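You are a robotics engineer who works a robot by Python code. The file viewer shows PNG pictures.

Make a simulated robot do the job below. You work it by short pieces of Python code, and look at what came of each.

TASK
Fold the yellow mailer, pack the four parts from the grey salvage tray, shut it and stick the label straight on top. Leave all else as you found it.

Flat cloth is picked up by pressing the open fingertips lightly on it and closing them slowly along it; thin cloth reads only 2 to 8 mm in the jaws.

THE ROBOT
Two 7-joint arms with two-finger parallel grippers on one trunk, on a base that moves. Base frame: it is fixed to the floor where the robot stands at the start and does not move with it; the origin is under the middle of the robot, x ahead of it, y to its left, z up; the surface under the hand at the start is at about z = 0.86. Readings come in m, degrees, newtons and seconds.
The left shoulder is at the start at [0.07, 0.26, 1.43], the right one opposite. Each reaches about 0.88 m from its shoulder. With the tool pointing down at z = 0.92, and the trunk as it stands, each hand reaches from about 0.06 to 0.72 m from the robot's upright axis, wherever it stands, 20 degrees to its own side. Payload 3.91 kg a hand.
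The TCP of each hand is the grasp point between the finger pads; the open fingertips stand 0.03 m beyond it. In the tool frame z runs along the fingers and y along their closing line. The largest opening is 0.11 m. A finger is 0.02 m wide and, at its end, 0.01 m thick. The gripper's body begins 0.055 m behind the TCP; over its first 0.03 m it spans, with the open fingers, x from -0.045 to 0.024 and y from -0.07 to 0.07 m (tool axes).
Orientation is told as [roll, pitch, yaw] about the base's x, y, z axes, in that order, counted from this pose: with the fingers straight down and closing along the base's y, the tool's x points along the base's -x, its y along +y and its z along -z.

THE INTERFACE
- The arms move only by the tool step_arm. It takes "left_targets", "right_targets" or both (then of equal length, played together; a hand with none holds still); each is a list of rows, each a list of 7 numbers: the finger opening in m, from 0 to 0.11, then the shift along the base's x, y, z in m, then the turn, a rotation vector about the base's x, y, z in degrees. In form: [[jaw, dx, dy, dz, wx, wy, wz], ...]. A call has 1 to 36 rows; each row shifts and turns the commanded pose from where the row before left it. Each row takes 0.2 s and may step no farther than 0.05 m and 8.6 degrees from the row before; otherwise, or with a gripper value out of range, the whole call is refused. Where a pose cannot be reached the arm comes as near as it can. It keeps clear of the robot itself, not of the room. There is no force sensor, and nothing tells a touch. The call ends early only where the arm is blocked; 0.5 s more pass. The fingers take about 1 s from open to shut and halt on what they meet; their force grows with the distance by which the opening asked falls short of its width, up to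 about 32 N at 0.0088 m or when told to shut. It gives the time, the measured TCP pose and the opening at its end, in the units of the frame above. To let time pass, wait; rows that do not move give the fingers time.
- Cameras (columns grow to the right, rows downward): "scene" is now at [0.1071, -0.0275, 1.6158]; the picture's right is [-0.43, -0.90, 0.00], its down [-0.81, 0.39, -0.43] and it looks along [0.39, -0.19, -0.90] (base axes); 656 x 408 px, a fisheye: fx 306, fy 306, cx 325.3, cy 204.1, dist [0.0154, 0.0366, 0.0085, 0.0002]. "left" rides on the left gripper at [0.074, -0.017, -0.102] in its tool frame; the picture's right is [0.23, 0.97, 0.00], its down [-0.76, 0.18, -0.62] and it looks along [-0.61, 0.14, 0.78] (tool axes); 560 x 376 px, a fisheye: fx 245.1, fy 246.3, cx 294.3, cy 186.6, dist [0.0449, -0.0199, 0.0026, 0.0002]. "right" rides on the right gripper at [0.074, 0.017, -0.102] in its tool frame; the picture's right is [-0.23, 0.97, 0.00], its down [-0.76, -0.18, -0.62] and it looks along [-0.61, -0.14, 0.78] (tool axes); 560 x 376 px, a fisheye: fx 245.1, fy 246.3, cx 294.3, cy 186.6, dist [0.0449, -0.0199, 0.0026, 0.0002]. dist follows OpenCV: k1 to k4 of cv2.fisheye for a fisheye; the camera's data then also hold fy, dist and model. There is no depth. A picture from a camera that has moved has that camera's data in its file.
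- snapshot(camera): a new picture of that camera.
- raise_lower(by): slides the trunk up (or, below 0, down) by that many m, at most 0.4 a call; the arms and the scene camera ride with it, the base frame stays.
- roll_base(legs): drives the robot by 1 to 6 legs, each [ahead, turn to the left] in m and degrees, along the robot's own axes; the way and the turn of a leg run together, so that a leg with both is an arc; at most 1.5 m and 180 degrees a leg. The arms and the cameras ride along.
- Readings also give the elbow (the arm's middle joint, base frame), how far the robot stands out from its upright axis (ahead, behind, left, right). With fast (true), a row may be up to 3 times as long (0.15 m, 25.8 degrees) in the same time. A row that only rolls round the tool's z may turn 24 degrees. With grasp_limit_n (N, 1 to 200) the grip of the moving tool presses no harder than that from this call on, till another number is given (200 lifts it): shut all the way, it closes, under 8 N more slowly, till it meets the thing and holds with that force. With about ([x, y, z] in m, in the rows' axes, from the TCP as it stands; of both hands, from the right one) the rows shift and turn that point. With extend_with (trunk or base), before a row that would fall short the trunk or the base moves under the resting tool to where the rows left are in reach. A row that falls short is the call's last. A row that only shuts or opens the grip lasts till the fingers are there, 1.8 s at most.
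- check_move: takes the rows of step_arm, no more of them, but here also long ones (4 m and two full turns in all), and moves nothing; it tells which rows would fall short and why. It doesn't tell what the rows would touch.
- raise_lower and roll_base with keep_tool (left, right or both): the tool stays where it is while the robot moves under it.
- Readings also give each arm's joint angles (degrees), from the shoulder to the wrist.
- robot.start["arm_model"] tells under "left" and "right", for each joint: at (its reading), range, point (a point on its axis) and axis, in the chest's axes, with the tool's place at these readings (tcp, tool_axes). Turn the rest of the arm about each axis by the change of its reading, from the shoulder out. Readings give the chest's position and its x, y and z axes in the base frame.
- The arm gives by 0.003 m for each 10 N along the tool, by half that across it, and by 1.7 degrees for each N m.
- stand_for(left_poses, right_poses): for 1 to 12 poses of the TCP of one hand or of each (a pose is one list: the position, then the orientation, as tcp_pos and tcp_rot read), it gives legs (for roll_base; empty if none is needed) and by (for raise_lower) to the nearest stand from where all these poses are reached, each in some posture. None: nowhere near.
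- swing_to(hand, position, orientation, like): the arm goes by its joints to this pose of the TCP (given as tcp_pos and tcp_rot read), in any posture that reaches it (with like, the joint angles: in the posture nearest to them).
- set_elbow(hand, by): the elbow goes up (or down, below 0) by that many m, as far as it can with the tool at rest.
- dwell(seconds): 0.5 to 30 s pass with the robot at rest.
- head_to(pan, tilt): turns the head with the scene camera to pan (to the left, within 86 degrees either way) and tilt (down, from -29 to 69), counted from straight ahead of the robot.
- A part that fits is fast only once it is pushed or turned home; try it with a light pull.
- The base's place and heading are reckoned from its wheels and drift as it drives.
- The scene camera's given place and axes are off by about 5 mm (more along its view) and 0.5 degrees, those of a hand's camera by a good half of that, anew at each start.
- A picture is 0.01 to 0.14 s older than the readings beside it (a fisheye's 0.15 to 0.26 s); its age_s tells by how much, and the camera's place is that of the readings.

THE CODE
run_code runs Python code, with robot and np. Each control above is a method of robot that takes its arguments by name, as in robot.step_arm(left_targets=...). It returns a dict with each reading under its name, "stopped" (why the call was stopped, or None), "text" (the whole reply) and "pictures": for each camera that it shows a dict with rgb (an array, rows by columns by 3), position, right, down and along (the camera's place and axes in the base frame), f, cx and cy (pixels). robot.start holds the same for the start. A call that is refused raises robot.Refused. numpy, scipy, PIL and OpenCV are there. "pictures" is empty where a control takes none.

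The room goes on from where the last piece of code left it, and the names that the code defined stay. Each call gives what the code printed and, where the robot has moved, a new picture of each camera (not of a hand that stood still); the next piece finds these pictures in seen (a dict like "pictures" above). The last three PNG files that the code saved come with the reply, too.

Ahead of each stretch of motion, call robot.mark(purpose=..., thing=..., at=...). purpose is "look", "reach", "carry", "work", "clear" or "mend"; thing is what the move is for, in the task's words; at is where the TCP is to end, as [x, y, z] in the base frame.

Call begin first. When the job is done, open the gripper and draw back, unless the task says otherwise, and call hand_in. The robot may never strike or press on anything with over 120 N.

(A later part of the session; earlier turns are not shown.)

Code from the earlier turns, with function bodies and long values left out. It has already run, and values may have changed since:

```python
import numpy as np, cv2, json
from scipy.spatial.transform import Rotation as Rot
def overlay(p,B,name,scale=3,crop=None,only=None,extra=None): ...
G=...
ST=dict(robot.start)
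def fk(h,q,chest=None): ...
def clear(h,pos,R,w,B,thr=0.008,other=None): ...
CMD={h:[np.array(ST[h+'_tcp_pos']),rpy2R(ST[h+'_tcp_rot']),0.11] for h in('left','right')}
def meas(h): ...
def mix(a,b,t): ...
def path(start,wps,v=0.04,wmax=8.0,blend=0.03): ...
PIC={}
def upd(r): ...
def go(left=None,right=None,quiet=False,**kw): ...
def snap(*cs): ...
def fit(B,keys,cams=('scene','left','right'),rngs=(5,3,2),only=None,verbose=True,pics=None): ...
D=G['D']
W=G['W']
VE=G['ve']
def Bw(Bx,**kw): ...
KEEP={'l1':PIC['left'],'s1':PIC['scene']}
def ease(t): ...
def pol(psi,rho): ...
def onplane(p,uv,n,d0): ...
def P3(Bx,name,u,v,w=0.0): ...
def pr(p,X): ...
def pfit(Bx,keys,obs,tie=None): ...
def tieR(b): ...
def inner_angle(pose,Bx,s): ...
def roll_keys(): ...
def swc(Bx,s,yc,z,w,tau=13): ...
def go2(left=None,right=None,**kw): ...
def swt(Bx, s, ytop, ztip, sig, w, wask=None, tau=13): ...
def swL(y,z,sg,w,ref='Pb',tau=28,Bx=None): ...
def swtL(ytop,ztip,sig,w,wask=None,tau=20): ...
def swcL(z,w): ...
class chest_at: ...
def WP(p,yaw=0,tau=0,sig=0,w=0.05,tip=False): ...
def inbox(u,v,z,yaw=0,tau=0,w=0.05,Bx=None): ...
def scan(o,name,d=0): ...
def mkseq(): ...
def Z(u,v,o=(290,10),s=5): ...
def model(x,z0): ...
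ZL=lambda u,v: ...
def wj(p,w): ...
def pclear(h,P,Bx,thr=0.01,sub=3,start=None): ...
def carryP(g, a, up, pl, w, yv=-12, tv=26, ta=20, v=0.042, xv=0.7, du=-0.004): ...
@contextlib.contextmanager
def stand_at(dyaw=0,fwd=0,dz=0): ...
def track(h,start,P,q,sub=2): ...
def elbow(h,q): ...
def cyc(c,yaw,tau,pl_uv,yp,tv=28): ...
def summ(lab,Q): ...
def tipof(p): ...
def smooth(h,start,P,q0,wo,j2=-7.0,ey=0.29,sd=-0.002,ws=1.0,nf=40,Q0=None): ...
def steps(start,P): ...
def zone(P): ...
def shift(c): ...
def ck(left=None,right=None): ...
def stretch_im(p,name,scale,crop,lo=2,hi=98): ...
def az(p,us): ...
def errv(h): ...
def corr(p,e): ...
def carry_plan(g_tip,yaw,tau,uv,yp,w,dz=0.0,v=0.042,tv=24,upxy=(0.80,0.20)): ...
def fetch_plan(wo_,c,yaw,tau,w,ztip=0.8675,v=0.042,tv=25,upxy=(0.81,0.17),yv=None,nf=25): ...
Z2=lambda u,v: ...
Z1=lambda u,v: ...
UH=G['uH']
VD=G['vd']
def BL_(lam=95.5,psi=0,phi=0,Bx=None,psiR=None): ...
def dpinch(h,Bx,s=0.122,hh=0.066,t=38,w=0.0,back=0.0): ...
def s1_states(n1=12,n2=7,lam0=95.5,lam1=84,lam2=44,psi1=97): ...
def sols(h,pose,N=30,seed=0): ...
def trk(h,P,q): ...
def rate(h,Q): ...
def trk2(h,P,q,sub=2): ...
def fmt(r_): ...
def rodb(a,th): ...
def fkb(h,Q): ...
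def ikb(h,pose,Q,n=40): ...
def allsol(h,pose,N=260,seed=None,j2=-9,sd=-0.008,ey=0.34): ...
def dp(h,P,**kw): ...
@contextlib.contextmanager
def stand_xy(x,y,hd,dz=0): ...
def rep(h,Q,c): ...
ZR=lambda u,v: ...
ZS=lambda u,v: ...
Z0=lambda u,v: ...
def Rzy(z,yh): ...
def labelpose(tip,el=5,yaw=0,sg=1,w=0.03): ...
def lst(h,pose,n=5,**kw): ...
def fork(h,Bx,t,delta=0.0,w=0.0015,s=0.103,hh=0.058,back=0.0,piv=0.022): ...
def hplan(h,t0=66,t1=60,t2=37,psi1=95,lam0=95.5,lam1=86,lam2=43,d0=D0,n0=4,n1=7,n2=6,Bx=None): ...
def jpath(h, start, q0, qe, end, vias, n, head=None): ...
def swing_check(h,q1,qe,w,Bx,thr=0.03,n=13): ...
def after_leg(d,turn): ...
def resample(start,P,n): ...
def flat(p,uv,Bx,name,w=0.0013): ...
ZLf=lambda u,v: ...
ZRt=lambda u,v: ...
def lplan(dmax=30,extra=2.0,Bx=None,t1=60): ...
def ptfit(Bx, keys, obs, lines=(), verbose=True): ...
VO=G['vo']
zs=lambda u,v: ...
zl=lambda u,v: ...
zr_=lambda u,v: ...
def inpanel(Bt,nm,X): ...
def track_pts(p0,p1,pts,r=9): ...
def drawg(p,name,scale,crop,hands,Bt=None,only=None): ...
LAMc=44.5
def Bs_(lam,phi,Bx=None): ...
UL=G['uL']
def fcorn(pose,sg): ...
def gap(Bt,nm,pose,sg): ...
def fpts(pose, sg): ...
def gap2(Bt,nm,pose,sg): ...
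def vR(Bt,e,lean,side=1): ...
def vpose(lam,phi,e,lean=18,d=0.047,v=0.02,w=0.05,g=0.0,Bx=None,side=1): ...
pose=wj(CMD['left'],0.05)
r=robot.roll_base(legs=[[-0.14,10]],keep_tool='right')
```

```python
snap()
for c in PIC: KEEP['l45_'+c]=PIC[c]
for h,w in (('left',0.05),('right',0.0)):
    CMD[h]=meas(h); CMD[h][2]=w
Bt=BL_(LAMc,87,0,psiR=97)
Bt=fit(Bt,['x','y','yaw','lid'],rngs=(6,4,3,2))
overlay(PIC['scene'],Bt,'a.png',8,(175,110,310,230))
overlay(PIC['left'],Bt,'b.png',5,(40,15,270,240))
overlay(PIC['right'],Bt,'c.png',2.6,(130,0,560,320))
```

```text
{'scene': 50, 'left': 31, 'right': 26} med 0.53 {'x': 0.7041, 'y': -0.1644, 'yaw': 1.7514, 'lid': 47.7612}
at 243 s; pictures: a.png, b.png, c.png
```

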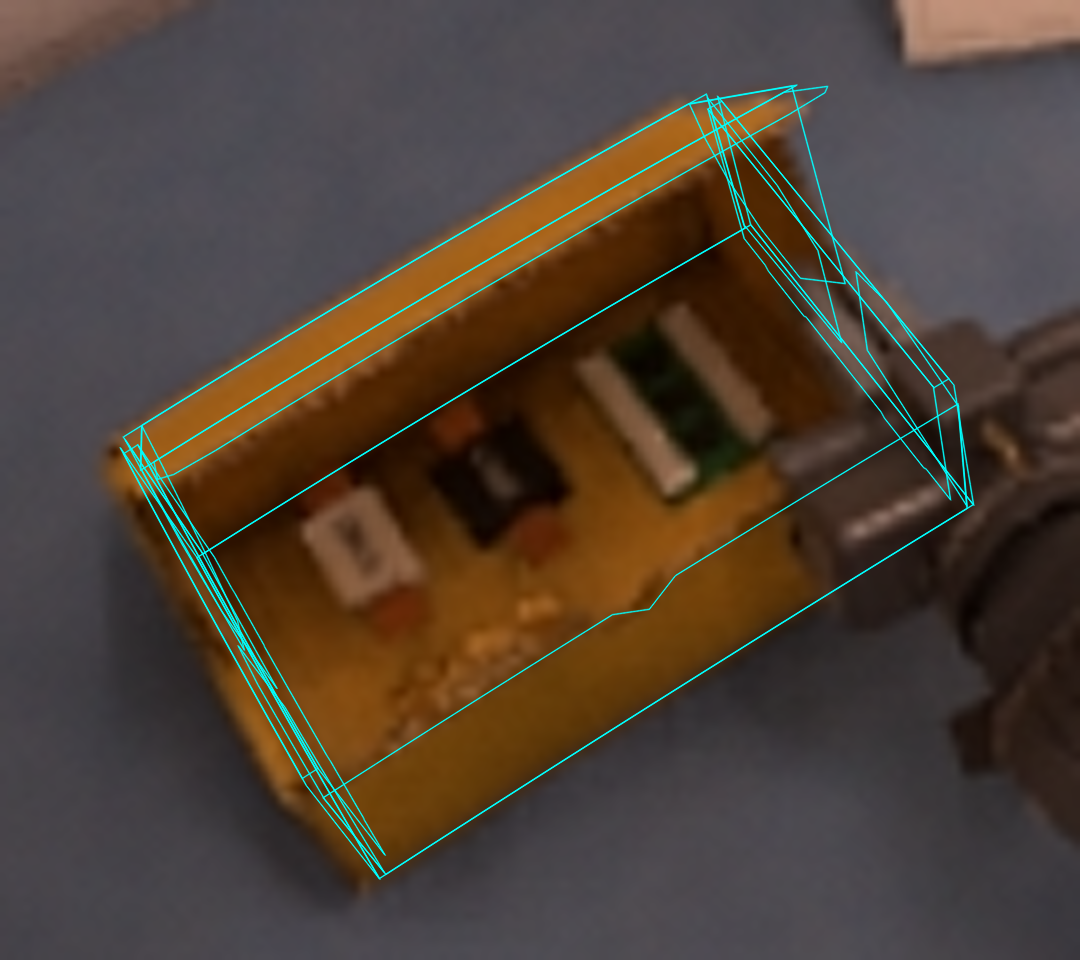

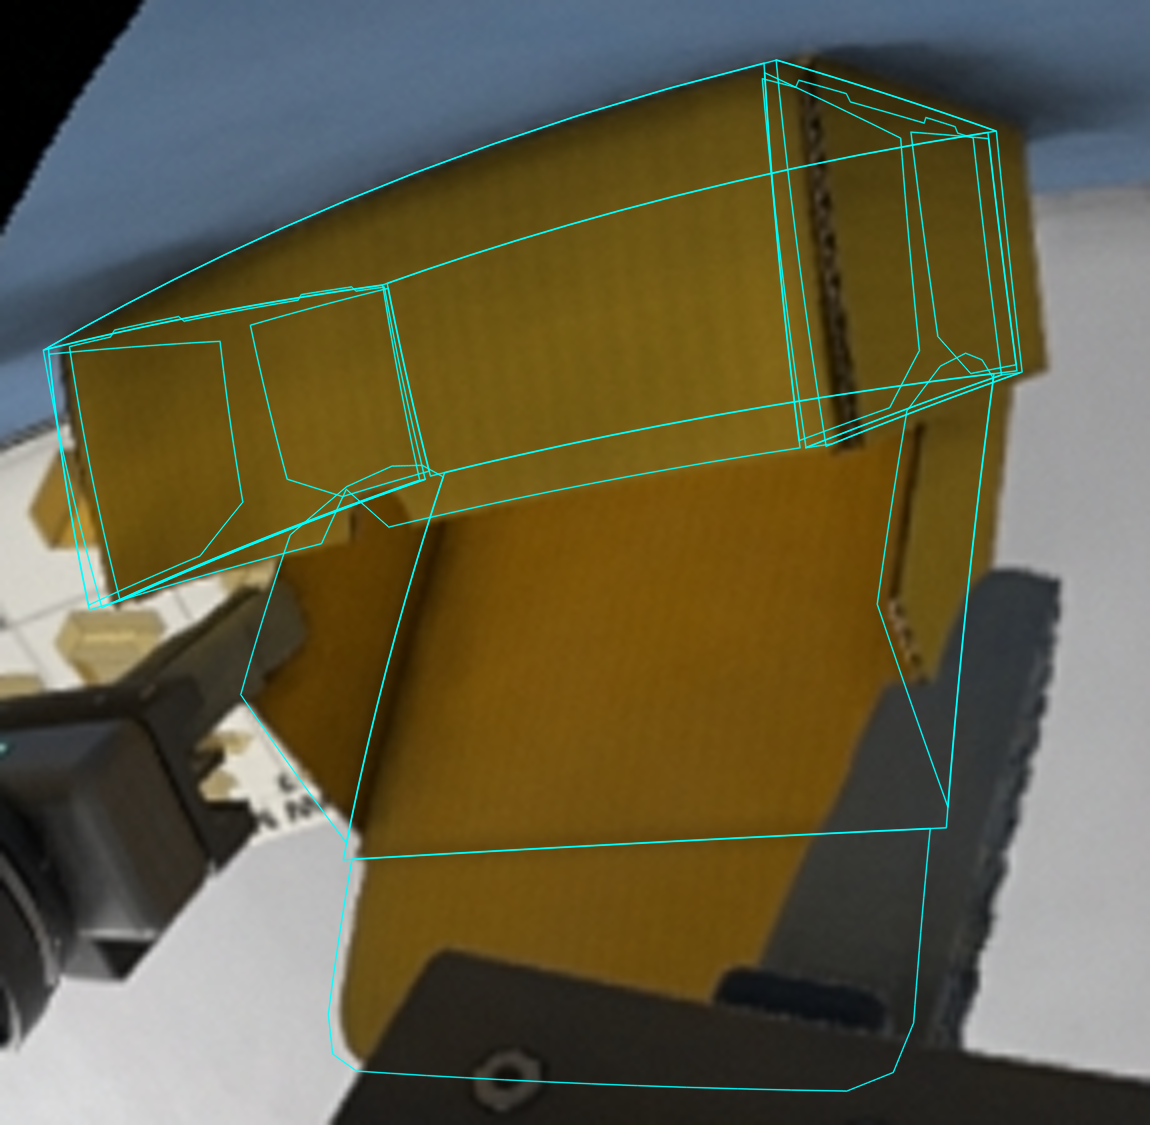

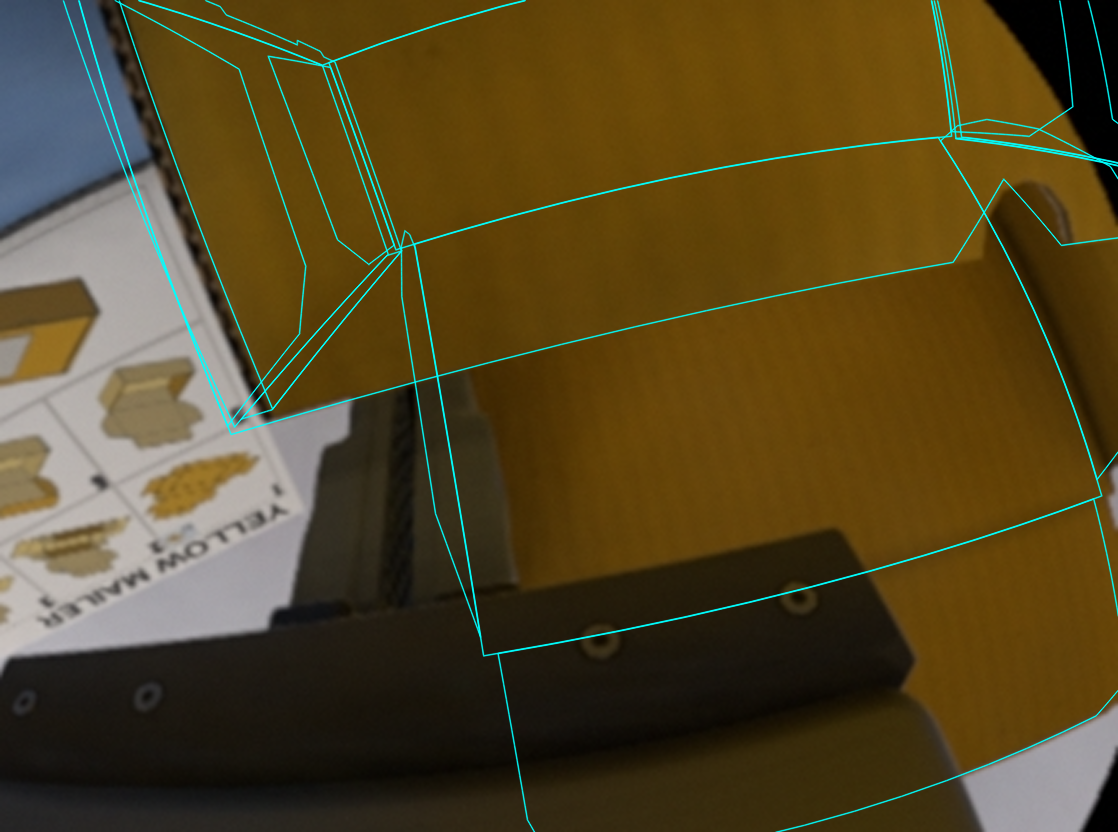

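```python
S_,L_,R_=PIC['scene'],PIC['left'],PIC['right']
zs=lambda u,v: Z(u,v,(175,110),8); zl=lambda u,v: Z(u,v,(40,15),5); zr_=lambda u,v: Z(u,v,(130,0),2.6)
UF=G['uF']
obs=[(L_,'outL',(-0.080,VO,-0.001),zl(862,444)),(L_,'outL',(0.080,VO,-0.001),zl(1047,367)),(L_,'base',(-D,W+0.001,-0.001),zl(814,55)),(L_,'base',(D,W+0.001,-0.001),zl(1024,132)),
     (L_,'front',(-UF,-VE,-0.001),zl(112,603)),(L_,'base',(-D-0.001,-W,-0.001),zl(62,348)),(L_,'front',(-UF,0.012,-0.001),zl(412,520)),(L_,'front',(-UF,-0.012,-0.001),zl(350,538)),
     (L_,'lid',(UL,-VD,0.001),zl(362,852)),(L_,'dustL',(UH+0.124,VD+0.0672,0),zl(892,602)),(L_,'dustR',(UH+0.124,-VD-0.0672,0),zl(252,697)),
     (R_,'front',(-UF,-VE,-0.001),zr_(272,418)),(R_,'front',(-UF,-0.012,-0.001),zr_(982,259)),(R_,'lid',(UL,VD,0.001),zr_(1110,492)),
     (S_,'base',(-D-0.001,W+0.001,0),zs(366,892)),(S_,'outL',(-0.080,VO,-0.001),zs(280,795))]
lines=[(L_,'lid',(UL,-VD,0.001),(UL,VD,0.001),zl(600,842)),(R_,'lid',(UL,-VD,0.001),(UL,VD,0.001),zr_(900,563)),(S_,'base',(-D-0.001,-W,0),(-D-0.001,W,0),zs(800,610)),(S_,'tuck',(G['uT'],-0.09,0),(G['uT'],0.09,0),zs(450,318)),(L_,'tuck',(G['uT'],-0.09,0),(G['uT'],0.09,0),zl(365,1062))]
Bt=ptfit(Bt,['x','y','yaw','lid','front','tuck','dustL','dustR'],obs,lines)
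Bt2=ptfit(Bt,['x','y','yaw','lid','back','front','tuck','dustL','dustR'],obs,lines)
m=meas('right'); f=inpanel(Bt,'dustR',m[0]+m[1][:,2]*0.0255); print(f[0]-UH,-f[1]-VD,f[2])
overlay(PIC['scene'],Bt,'a.png',8,(175,110,310,230))
overlay(PIC['left'],Bt,'b.png',5,(40,15,270,240))
print(clear('right',*m,Bt,0.012))
```

```text
{'x': 0.7055, 'y': -0.1572, 'yaw': 2.1351, 'lid': 47.1561, 'front': 85.4089, 'tuck': 4.9732, 'dustL': 90.206, 'dustR': 93.1288} [ 0.1 -0.7  0.4  0.4 -0.  -1.6 -0.1 -1.6 -1.3  0.2 -0.8 -1.7 -0.1  0.2 -1.5 -0.1 -0.   0.9  0.1  1.  -0.1 -0.6  0.2 -0.1 -0.4 -1.6  0.4 -0.5 -0.6 -0.1  0.7
  0.2 -0.3  1.4 -0.1  0.2 -0.7]
{'x': 0.7056, 'y': -0.1572, 'yaw': 2.1347, 'lid': 47.0567, 'back': 87.099, 'front': 85.3499, 'tuck': 4.9506, 'dustL': 90.1843, 'dustR': 93.1858} [ 0.1 -0.7  0.4  0.4 -0.  -1.6 -0.1 -1.6 -1.3  0.2 -0.8 -1.7 -0.1  0.2 -1.5 -0.1 -0.1  0.9  0.1  1.  -0.1 -0.6  0.1 -0.1 -0.4 -1.6  0.5 -0.4 -0.6 -0.1  0.7
  0.2 -0.4  1.3 -0.1  0.2 -0.7]
0.09839143047296267 0.07036168444571161 -0.0010914234371329884
[('tip-', 'outR', 10.6), ('tip-', 'topR', 10.0), ('tip-', 'inR', 10.0), ('tip+', 'dustR', 0.2), ('tip-', 'dustR', 2.9)]
at 243 s; pictures: a.png, b.png
```

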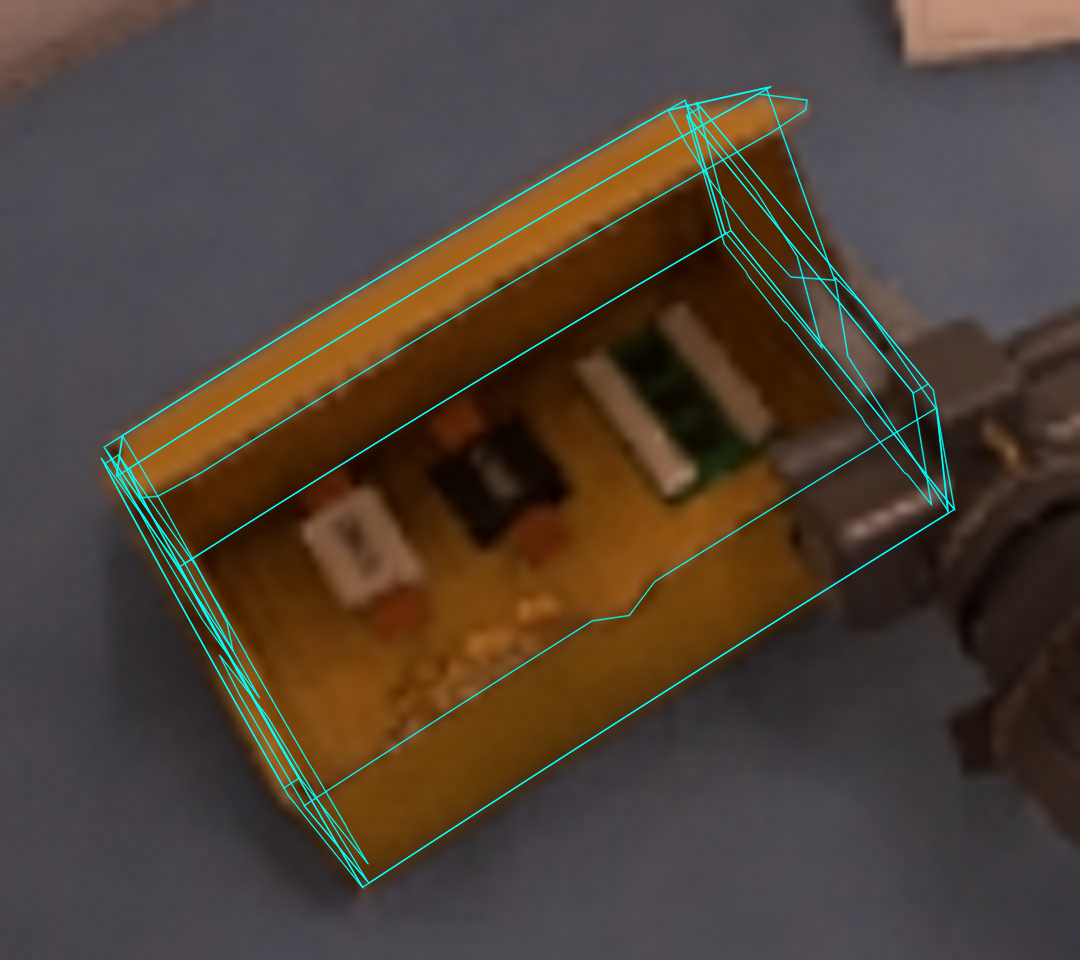

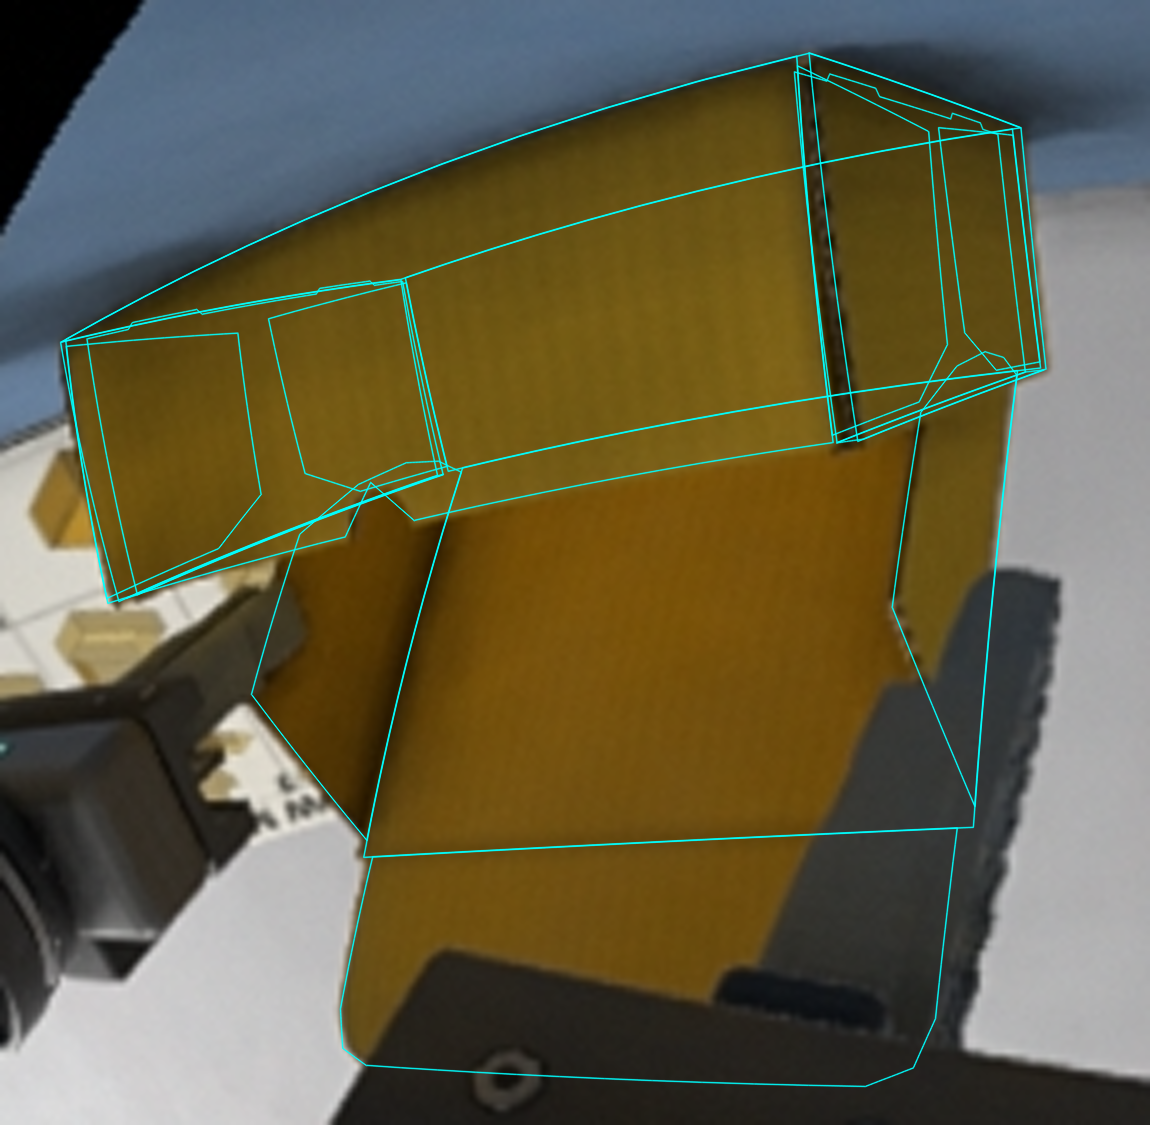

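```python
B=Bw(Bt,dustL=0,dustR=0,tuck=0); LAMc=180-Bt['back']-Bt['lid']; print(LAMc)
def Bs_(lam,phi,Bx=None): return BL_(lam,89,phi,Bx=Bx,psiR=92)
LEAN=22; VV=0.028; E0,E1=30,52; WV=0.05
def vp(phi,lam=None,e=None,g=0.0,d=0.047): 
    lam=LAMc if lam is None else lam
    return vpose(lam,phi,E0+(E1-E0)*max(0,phi-5)/99 if e is None else e,LEAN,d=d,v=VV,w=WV,g=g)
print('far gap',gap2(Bs_(LAMc,104),'lid',vp(104),1))
V0=vp(5,g=0.012)
stL=CMD['left']; Rm_=mix(stL,V0,0.72)[1]
via=[np.array([0.585,-0.07,1.125])-Rm_[:,2]*0.03+Rm_[:,1]*0.02,Rm_,WV]
PT=path(stL,[via,V0],v=0.04,blend=0.04)
PT=[wj(p,WV) for p in PT]
PF=[vp(f) for f in np.linspace(5,104,9)[1:]]; SF=[Bs_(LAMc,f) for f in np.linspace(5,104,9)[1:]]
print(len(PT),steps(stL,PT+PF),pclear('left',PT,Bs_(LAMc,5),0.009,sub=2))
mR=meas('right')
for p,s in zip(PF,SF): print(round(s['tuck']),tipof(p).round(3),[x for x in clear('left',*p,s,0.02,other=('right',*mR)) if x[1]!='tuck' or x[0][:3] not in('tip','fin')],[x for x in clear('right',*mR,s,0.015) if x[1]=='tuck'])
Qs=track('left',stL,PT+PF,np.array(ST['left_joint angles']))
for q in Qs[1::2]: print(q.round(),fk('left',q)[2][3].round(2))
print(ck(left=PT+PF))
```

```text
45.84385046077135
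far gap 0.0012407928726952352
10 (np.float64(0.0367), np.float64(7.34)) [(8, 1, [('tip-', 'tuck', 7.2)]), (8, 2, [('tip-', 'tuck', 4.2)]), (9, 1, [('tip-', 'tuck', 8.2)]), (9, 2, [('fin-', 'tuck', 8.5)])]
17 [ 0.657 -0.131  1.102] [] []
30 [ 0.652 -0.131  1.092] [] []
42 [ 0.65  -0.131  1.081] [] []
54 [ 0.649 -0.131  1.07 ] [] []
67 [ 0.651 -0.131  1.057] [] [('body', 'tuck', 12.5)]
79 [ 0.656 -0.131  1.046] [('tip+', 'lid', 11.3)] []
92 [ 0.663 -0.131  1.036] [('tip+', 'lid', 2.6)] []
104 [ 0.671 -0.13   1.028] [('tip+', 'lid', 2.6), ('fin+', 'lid', 16.7)] [('fin+', 'tuck', 14.2)]
[-26.  -1. -30. 117.  31. -10. -44.] [0.07 0.18 1.08]
[-20.  -1. -35. 125.  36. -25. -63.] [0.1  0.18 1.07]
[-12.  -5. -40. 131.  45. -40. -88.] [0.15 0.14 1.06]
[   2.   -8.  -44.  128.   60.  -52. -110.] [0.24 0.11 1.06]
[  16.   -3.  -48.  114.   57.  -61. -105.] [0.33 0.12 1.07]
[  16.   -2.  -52.  114.   62.  -65. -104.] [0.33 0.13 1.07]
[ 16.  -0. -51. 112.  57. -69. -96.] [0.33 0.14 1.07]
[ 14.  -2. -43. 109.  40. -72. -86.] [0.32 0.13 1.07]
[ 12.  -7. -31. 105.  23. -75. -79.] [0.31 0.11 1.07]
(True, 'every row is in reach')
at 243 s; pictures: scene
```

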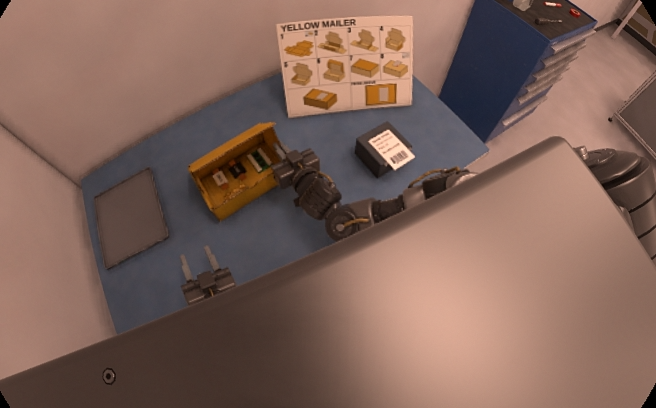

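```python
qL=np.array(ST['left_joint angles'])
best=[]
for LEAN in (18,20):
    V0=vp(5,g=0.012); PF=[vp(f) for f in np.linspace(5,104,9)[1:]]
    for vy,fr,yz in [(-0.07,0.72,0),(-0.06,0.72,-8),(-0.05,0.7,0),(-0.08,0.75,-8)]:
        Rm_=Rot.from_euler('z',yz,degrees=True).as_matrix()@mix(stL,V0,fr)[1]
        via=[np.array([0.60,vy,1.135])-Rm_[:,2]*0.03+Rm_[:,1]*0.022,Rm_,WV]
        PT=[wj(p,WV) for p in path(stL,[via,V0],v=0.04,blend=0.04)]
        Qs=track('left',stL,PT+PF,qL); n=len(PT)
        cl=pclear('left',PT,Bs_(LAMc,5),0.02,sub=2); mc=min([x[2] for c in cl for x in c[2]]+[99])
        print(LEAN,vy,fr,yz,n,'J2min',Qs[:n,1].min().round(1),Qs[n:,1].min().round(1),'J5max',Qs[:,4].max().round(),'J6min',Qs[:,5].min().round(),'clr',mc,steps(stL,PT+PF))
```

```text
18 -0.07 0.72 0 10 J2min -13.0 -11.2 J5max 71.0 J6min -76.0 clr 8.6 (np.float64(0.0353), np.float64(7.26))
18 -0.06 0.72 -8 10 J2min -10.8 -11.2 J5max 71.0 J6min -76.0 clr 8.6 (np.float64(0.0382), np.float64(7.65))
18 -0.05 0.7 0 10 J2min -11.8 -11.2 J5max 71.0 J6min -76.0 clr 8.6 (np.float64(0.0366), np.float64(7.32))
18 -0.08 0.75 -8 10 J2min -10.6 -11.2 J5max 71.0 J6min -76.0 clr 8.6 (np.float64(0.0379), np.float64(7.58))
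20 -0.07 0.72 0 10 J2min -10.4 -6.7 J5max 67.0 J6min -75.0 clr 8.5 (np.float64(0.0352), np.float64(7.26))
20 -0.06 0.72 -8 10 J2min -8.3 -6.8 J5max 67.0 J6min -75.0 clr 8.5 (np.float64(0.0383), np.float64(7.66))
20 -0.05 0.7 0 10 J2min -9.1 -6.7 J5max 67.0 J6min -75.0 clr 8.5 (np.float64(0.0366), np.float64(7.32))
20 -0.08 0.75 -8 10 J2min -8.0 -6.8 J5max 67.0 J6min -75.0 clr 8.5 (np.float64(0.038), np.float64(7.59))
at 243 s; pictures: none, as the robot has not moved
```

```python
def vp(phi,lam=None,e=None,g=0.0,d=0.047,lean=None): 
    lam=LAMc if lam is None else lam; f=max(0,phi-5)/99
    return vpose(lam,phi,E0+(E1-E0)*f if e is None else e,L0+(L1-L0)*f if lean is None else lean,d=d,v=VV,w=WV,g=g)
for L0,L1,VV in ((25,20,0.028),(25,19,0.04),(28,19,0.04),(23,19,0.045)):
    V0=vp(5,g=0.012); PF=[vp(f) for f in np.linspace(5,104,9)[1:]]
    for vy,fr,yz in [(-0.06,0.72,-8),(-0.05,0.72,-13)]:
        Rm_=Rot.from_euler('z',yz,degrees=True).as_matrix()@mix(stL,V0,fr)[1]
        via=[np.array([0.60,vy,1.135])-Rm_[:,2]*0.03+Rm_[:,1]*0.022,Rm_,WV]
        PT=[wj(p,WV) for p in path(stL,[via,V0],v=0.04,blend=0.04)]
        Qs=track('left',stL,PT+PF,qL); n=len(PT)
        cl=pclear('left',PT,Bs_(LAMc,5),0.02,sub=2); mc=min([x[2] for c in cl for x in c[2]]+[99])
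        print(L0,L1,VV,vy,yz,n,'J2min',Qs[:n,1].min().round(1),Qs[n:,1].min().round(1),'J5max',Qs[:,4].max().round(),'J6min',Qs[:,5].min().round(),'ey',max(fk('left',q)[2][3][1] for q in Qs).round(2),'clr',mc,Qs[-1].round())
```

```text
25 20 0.028 -0.06 -8 10 J2min -4.4 -4.6 J5max 54.0 J6min -76.0 ey 0.21 clr 12.0 [ 15.  -5. -37. 104.  33. -76. -82.]
25 20 0.028 -0.05 -13 11 J2min -3.8 -4.6 J5max 54.0 J6min -76.0 ey 0.25 clr 12.6 [ 15.  -5. -37. 104.  33. -76. -82.]
25 19 0.04 -0.06 -8 10 J2min -3.4 -3.9 J5max 55.0 J6min -77.0 ey 0.21 clr 12.1 [ 15.  -4. -38. 105.  37. -77. -86.]
25 19 0.04 -0.05 -13 10 J2min -3.2 -3.9 J5max 55.0 J6min -77.0 ey 0.25 clr 12.1 [ 15.  -4. -38. 105.  37. -77. -86.]
28 19 0.04 -0.06 -8 10 J2min -2.0 -2.9 J5max 44.0 J6min -77.0 ey 0.21 clr 11.9 [ 15.  -3. -38. 105.  35. -77. -82.]
28 19 0.04 -0.05 -13 11 J2min -1.6 -2.8 J5max 44.0 J6min -77.0 ey 0.28 clr 12.0 [ 15.  -3. -38. 105.  35. -77. -82.]
23 19 0.045 -0.06 -8 10 J2min -5.1 -4.4 J5max 61.0 J6min -77.0 ey 0.2 clr 8.5 [ 14.  -4. -36. 105.  38. -77. -88.]
23 19 0.045 -0.05 -13 10 J2min -5.9 -4.5 J5max 61.0 J6min -77.0 ey 0.24 clr 8.5 [ 14.  -4. -36. 105.  39. -77. -88.]
at 243 s; pictures: none, as the robot has not moved
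```

```python
L0,L1,VV=26,19,0.032
V0=vp(5,g=0.012); PF=[vp(f) for f in np.linspace(5,104,9)[1:]]
Rm_=Rot.from_euler('z',-8,degrees=True).as_matrix()@mix(stL,V0,0.72)[1]
via=[np.array([0.60,-0.06,1.135])-Rm_[:,2]*0.03+Rm_[:,1]*0.022,Rm_,WV]
PT=[wj(p,WV) for p in path(stL,[via,V0],v=0.04,blend=0.04)]
ok,t=ck(left=PT+PF); print(ok,t,steps(stL,PT))
if ok:
    robot.mark(purpose='reach',thing="the mailer's tuck flap",at=[float(x) for x in V0[0]])
    go(left=PT)
    snap(); overlay(PIC['left'],Bs_(LAMc,5),'a.png',2); overlay(PIC['right'],Bs_(LAMc,5),'b.png',2)
```

```text
True every row is in reach (np.float64(0.0384), np.float64(7.68))
NOTE ["left joints allow a turn about the tool's z of: [290.0, 0.0]"]
left [ 0.6538 -0.112   1.1397] [62.8, -12.7, -110.9] w 0.0499 err mm [0.2 2.  0.5] deg [-0.1 -0.2 -0.1] q [9.4, -7.0, -33.9, 116.6, 32.3, -61.8, -98.0] elb [0.2919, 0.1132, 1.0643]
right [ 0.6487 -0.2699  0.965 ] [23.6, -79.3, -25.0] w 0.0035 err mm [-0.8 -0.5  0.5] deg [-0.1  0.1  0. ] q [25.6, 20.1, -83.8, 80.6, 57.7, -24.8, 40.5] elb [0.277, -0.4529, 1.1032]
t 245.6 chest [0.1047, -0.0614, 1.4297]
at 246 s; pictures: scene, left, a.png, b.png
```

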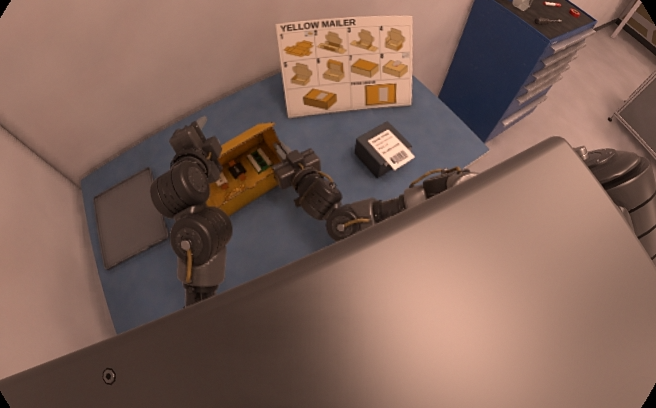

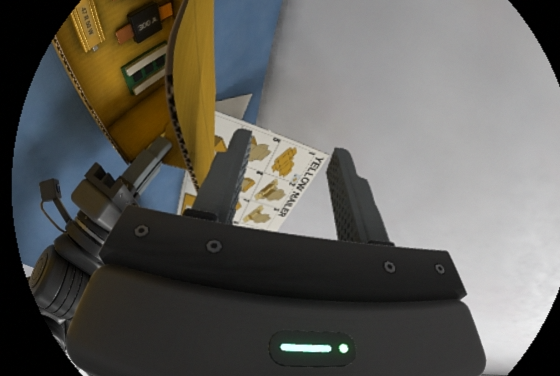

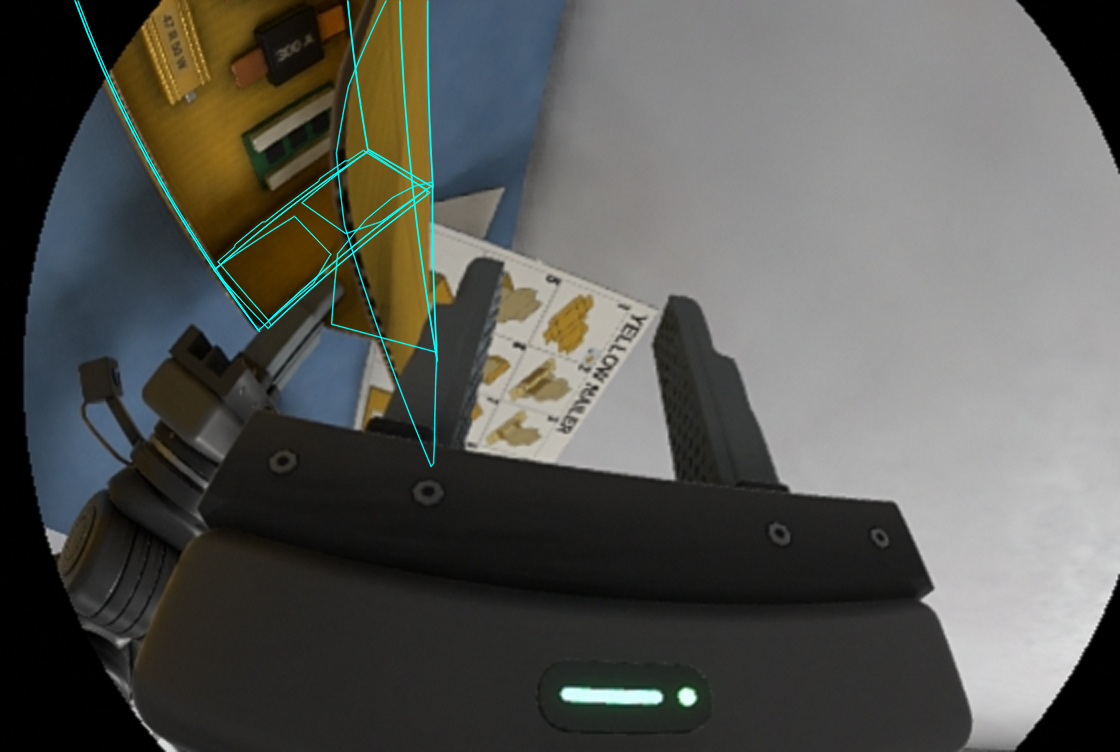

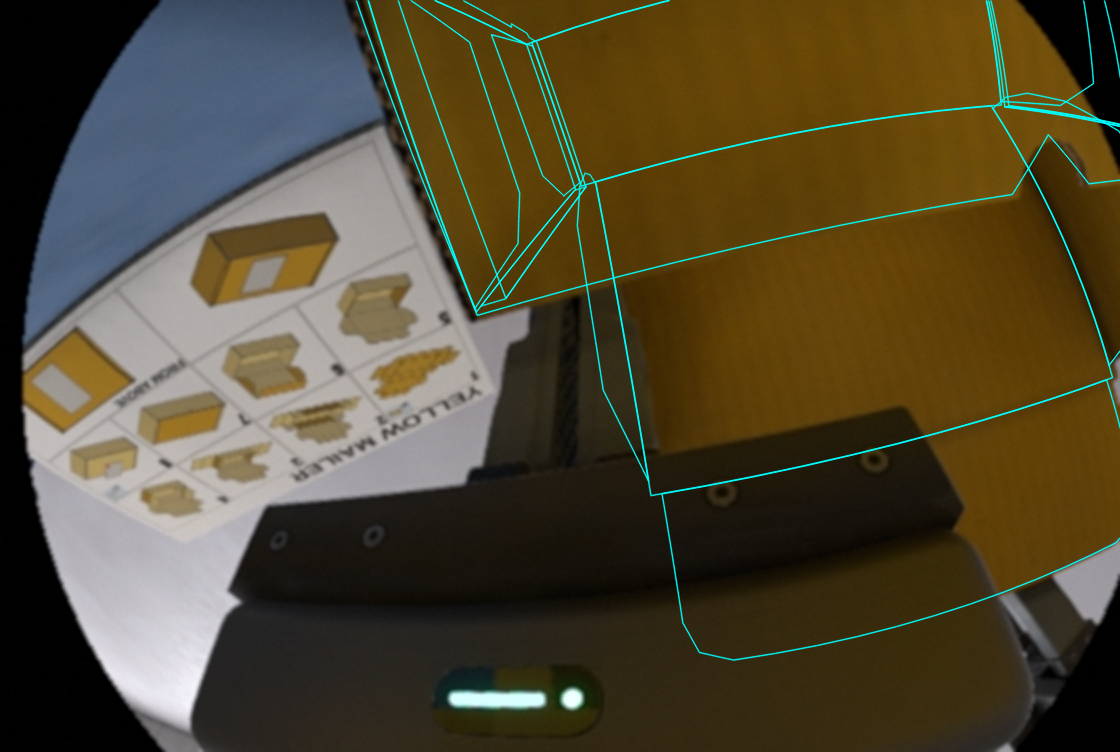

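```python
qL=np.array(ST['left_joint angles'])
PD=[vp(104,lam=l,e=E1-(LAMc-l)) for l in np.linspace(LAMc,21,5)[1:]]
Qs=track('left',CMD['left'],PF+PD,qL)
for q in Qs: print(q.round(),fk('left',q)[2][3].round(2))
print(ck(left=PF)); 
for p,l in zip(PD,np.linspace(LAMc,21,5)[1:]): print(round(l),[x for x in clear('left',*p,Bs_(l,104),0.012)])
```

```text
[  9.  -4. -41. 116.  41. -62. -98.] [0.29 0.13 1.06]
[ 11.  -2. -45. 116.  48. -64. -98.] [0.3  0.13 1.06]
[ 13.  -1. -47. 114.  52. -67. -97.] [0.31 0.14 1.07]
[ 14.  -1. -48. 113.  53. -69. -95.] [0.32 0.14 1.07]
[ 15.  -1. -48. 111.  50. -71. -92.] [0.33 0.14 1.07]
[ 15.  -1. -45. 109.  46. -73. -89.] [0.33 0.14 1.07]
[ 15.  -2. -42. 106.  42. -75. -86.] [0.33 0.13 1.07]
[ 16.  -4. -39. 103.  37. -77. -84.] [0.33 0.12 1.07]
[ 14.  -0. -45. 104.  39. -68. -81.] [0.32 0.14 1.07]
[ 12.   2. -50. 102.  42. -58. -80.] [0.31 0.16 1.06]
[  9.   3. -53.  99.  43. -47. -80.] [0.29 0.17 1.06]
[  8.   4. -55.  95.  44. -36. -79.] [0.28 0.17 1.06]
(True, 'every row is in reach')
40 [('tip+', 'lid', 2.8), ('tip+', 'tuck', 4.4), ('tip-', 'tuck', 1.7)]
33 [('tip+', 'lid', 2.8), ('tip+', 'tuck', 4.4), ('tip-', 'tuck', 1.7)]
27 [('tip+', 'lid', 2.8), ('tip+', 'tuck', 4.4), ('tip-', 'tuck', 1.7)]
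21 [('tip-', 'front', 7.5), ('tip+', 'lid', 2.8), ('tip+', 'tuck', 4.4), ('tip-', 'tuck', 1.7)]
at 246 s; pictures: scene
```

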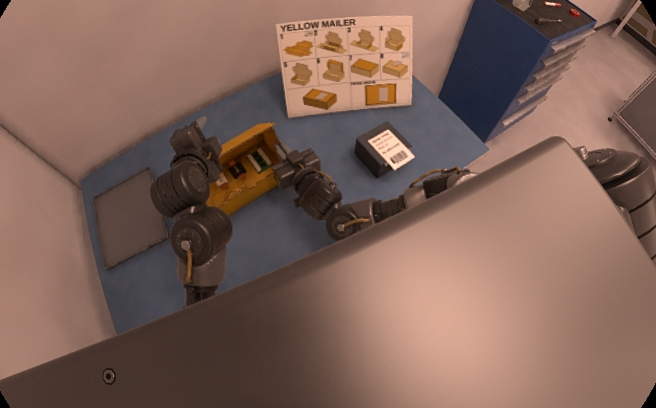

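```python
robot.mark(purpose='work',thing="fold the mailer's tuck flap",at=[float(x) for x in PF[-1][0]])
go(left=[vp(8)]+PF+[PF[-1]])
snap(); Bx=Bs_(LAMc,104)
overlay(PIC['left'],Bx,'a.png',3,(60,0,400,260)); overlay(PIC['right'],Bx,'b.png',2); overlay(PIC['scene'],Bx,'c.png',8,(175,110,310,230))
```

```text
NOTE ["left joints allow a turn about the tool's z of: [280.0, 0.0]"]
left [ 0.6521 -0.1186  1.0527] [39.4, -15.1, -100.1] w 0.0494 err mm [-1.5 -1.2  2.7] deg [-0.2  0.2 -0.3] q [14.9, -7.2, -37.1, 103.5, 45.3, -75.9, -94.8] elb [0.3231, 0.1002, 1.0757]
right [ 0.6489 -0.2706  0.965 ] [23.1, -79.2, -24.6] w 0.0035 err mm [-0.6 -1.2  0.5] deg [-0.2  0.2 -0.1] q [25.6, 20.1, -83.7, 80.5, 57.4, -24.9, 40.7] elb [0.277, -0.4529, 1.1032]
t 247.9 chest [0.1043, -0.0617, 1.4291]
at 248 s; pictures: scene, left, a.png, b.png, c.png
```

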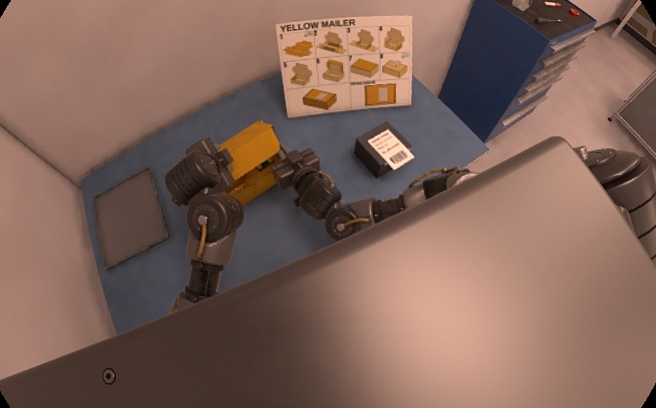

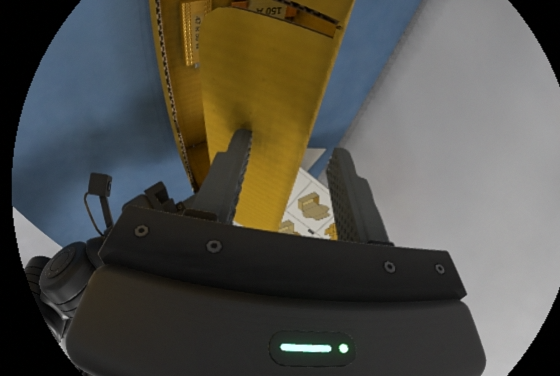

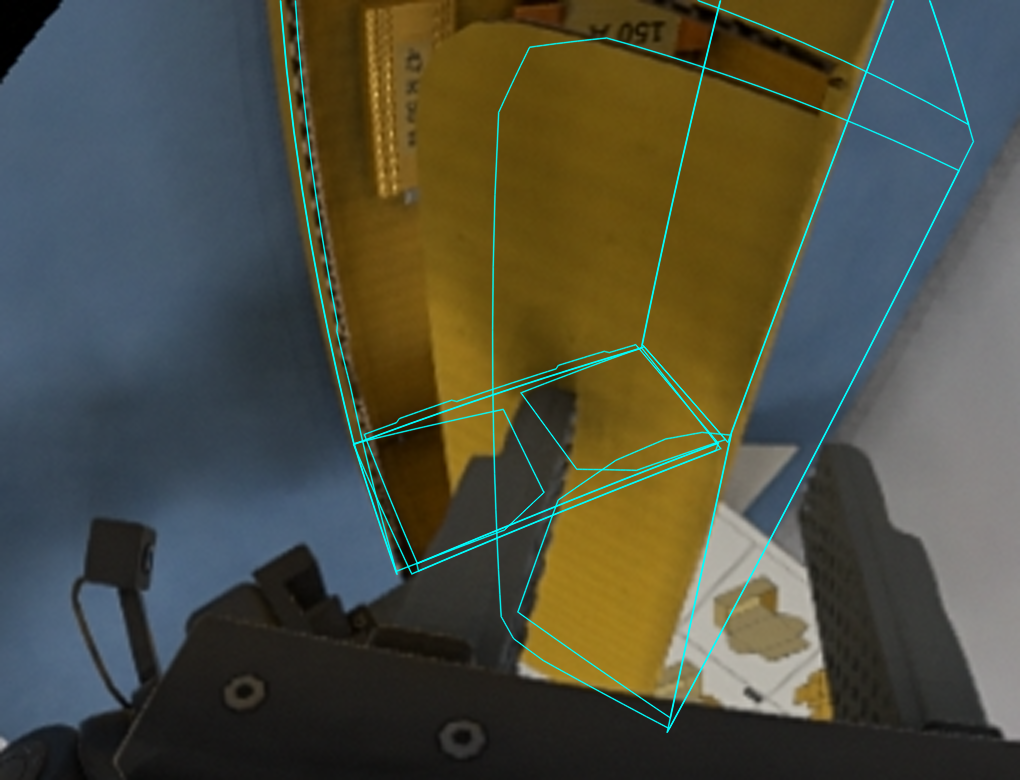

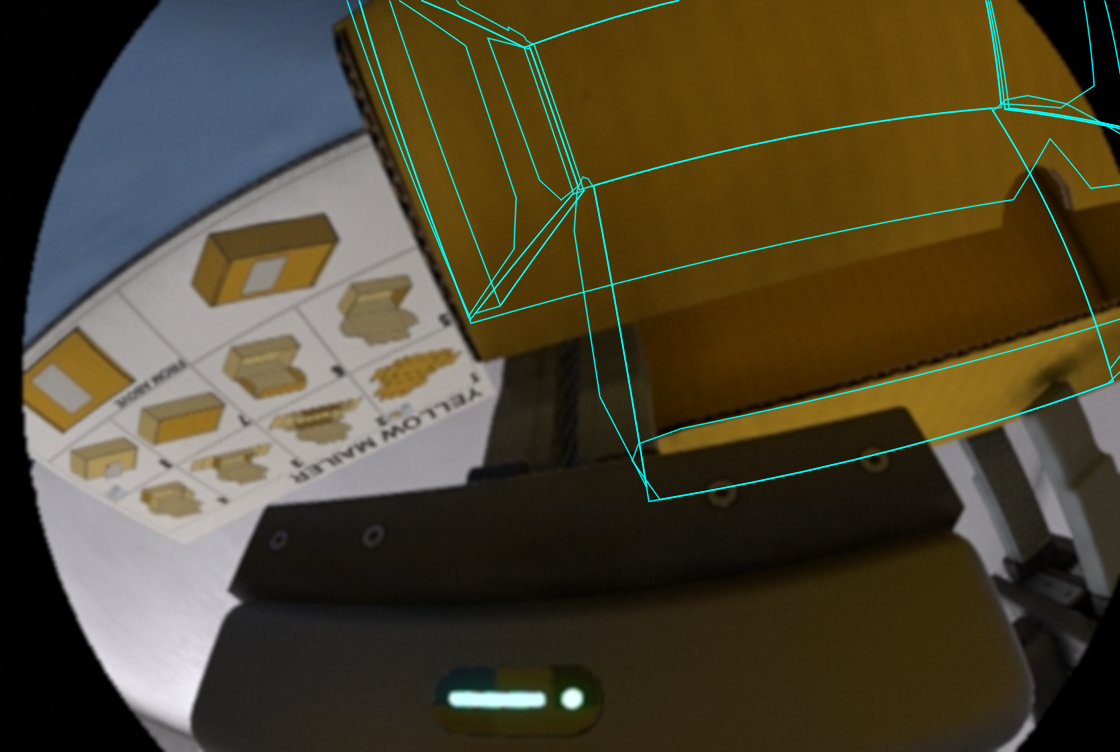

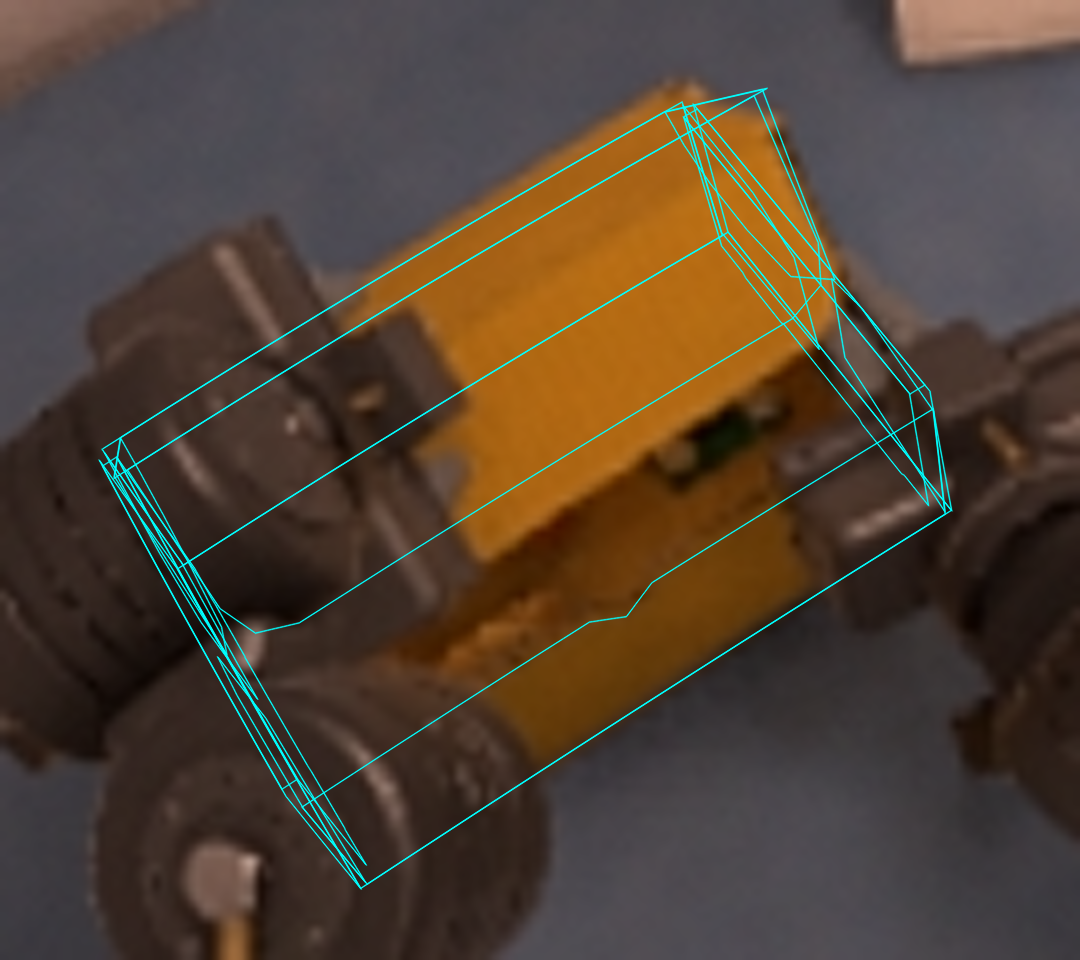

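```python
for c in PIC: KEEP['tk_'+c]=PIC[c]
stretch_im(PIC['left'],'a.png',4,(130,0,380,250),1,99.5)
stretch_im(PIC['right'],'b.png',2.7,(140,0,560,290),1,99.5)
stretch_im(PIC['scene'],'c.png',10,(200,110,310,220),1,99.5)
```

```text
at 248 s; pictures: a.png, b.png, c.png
```

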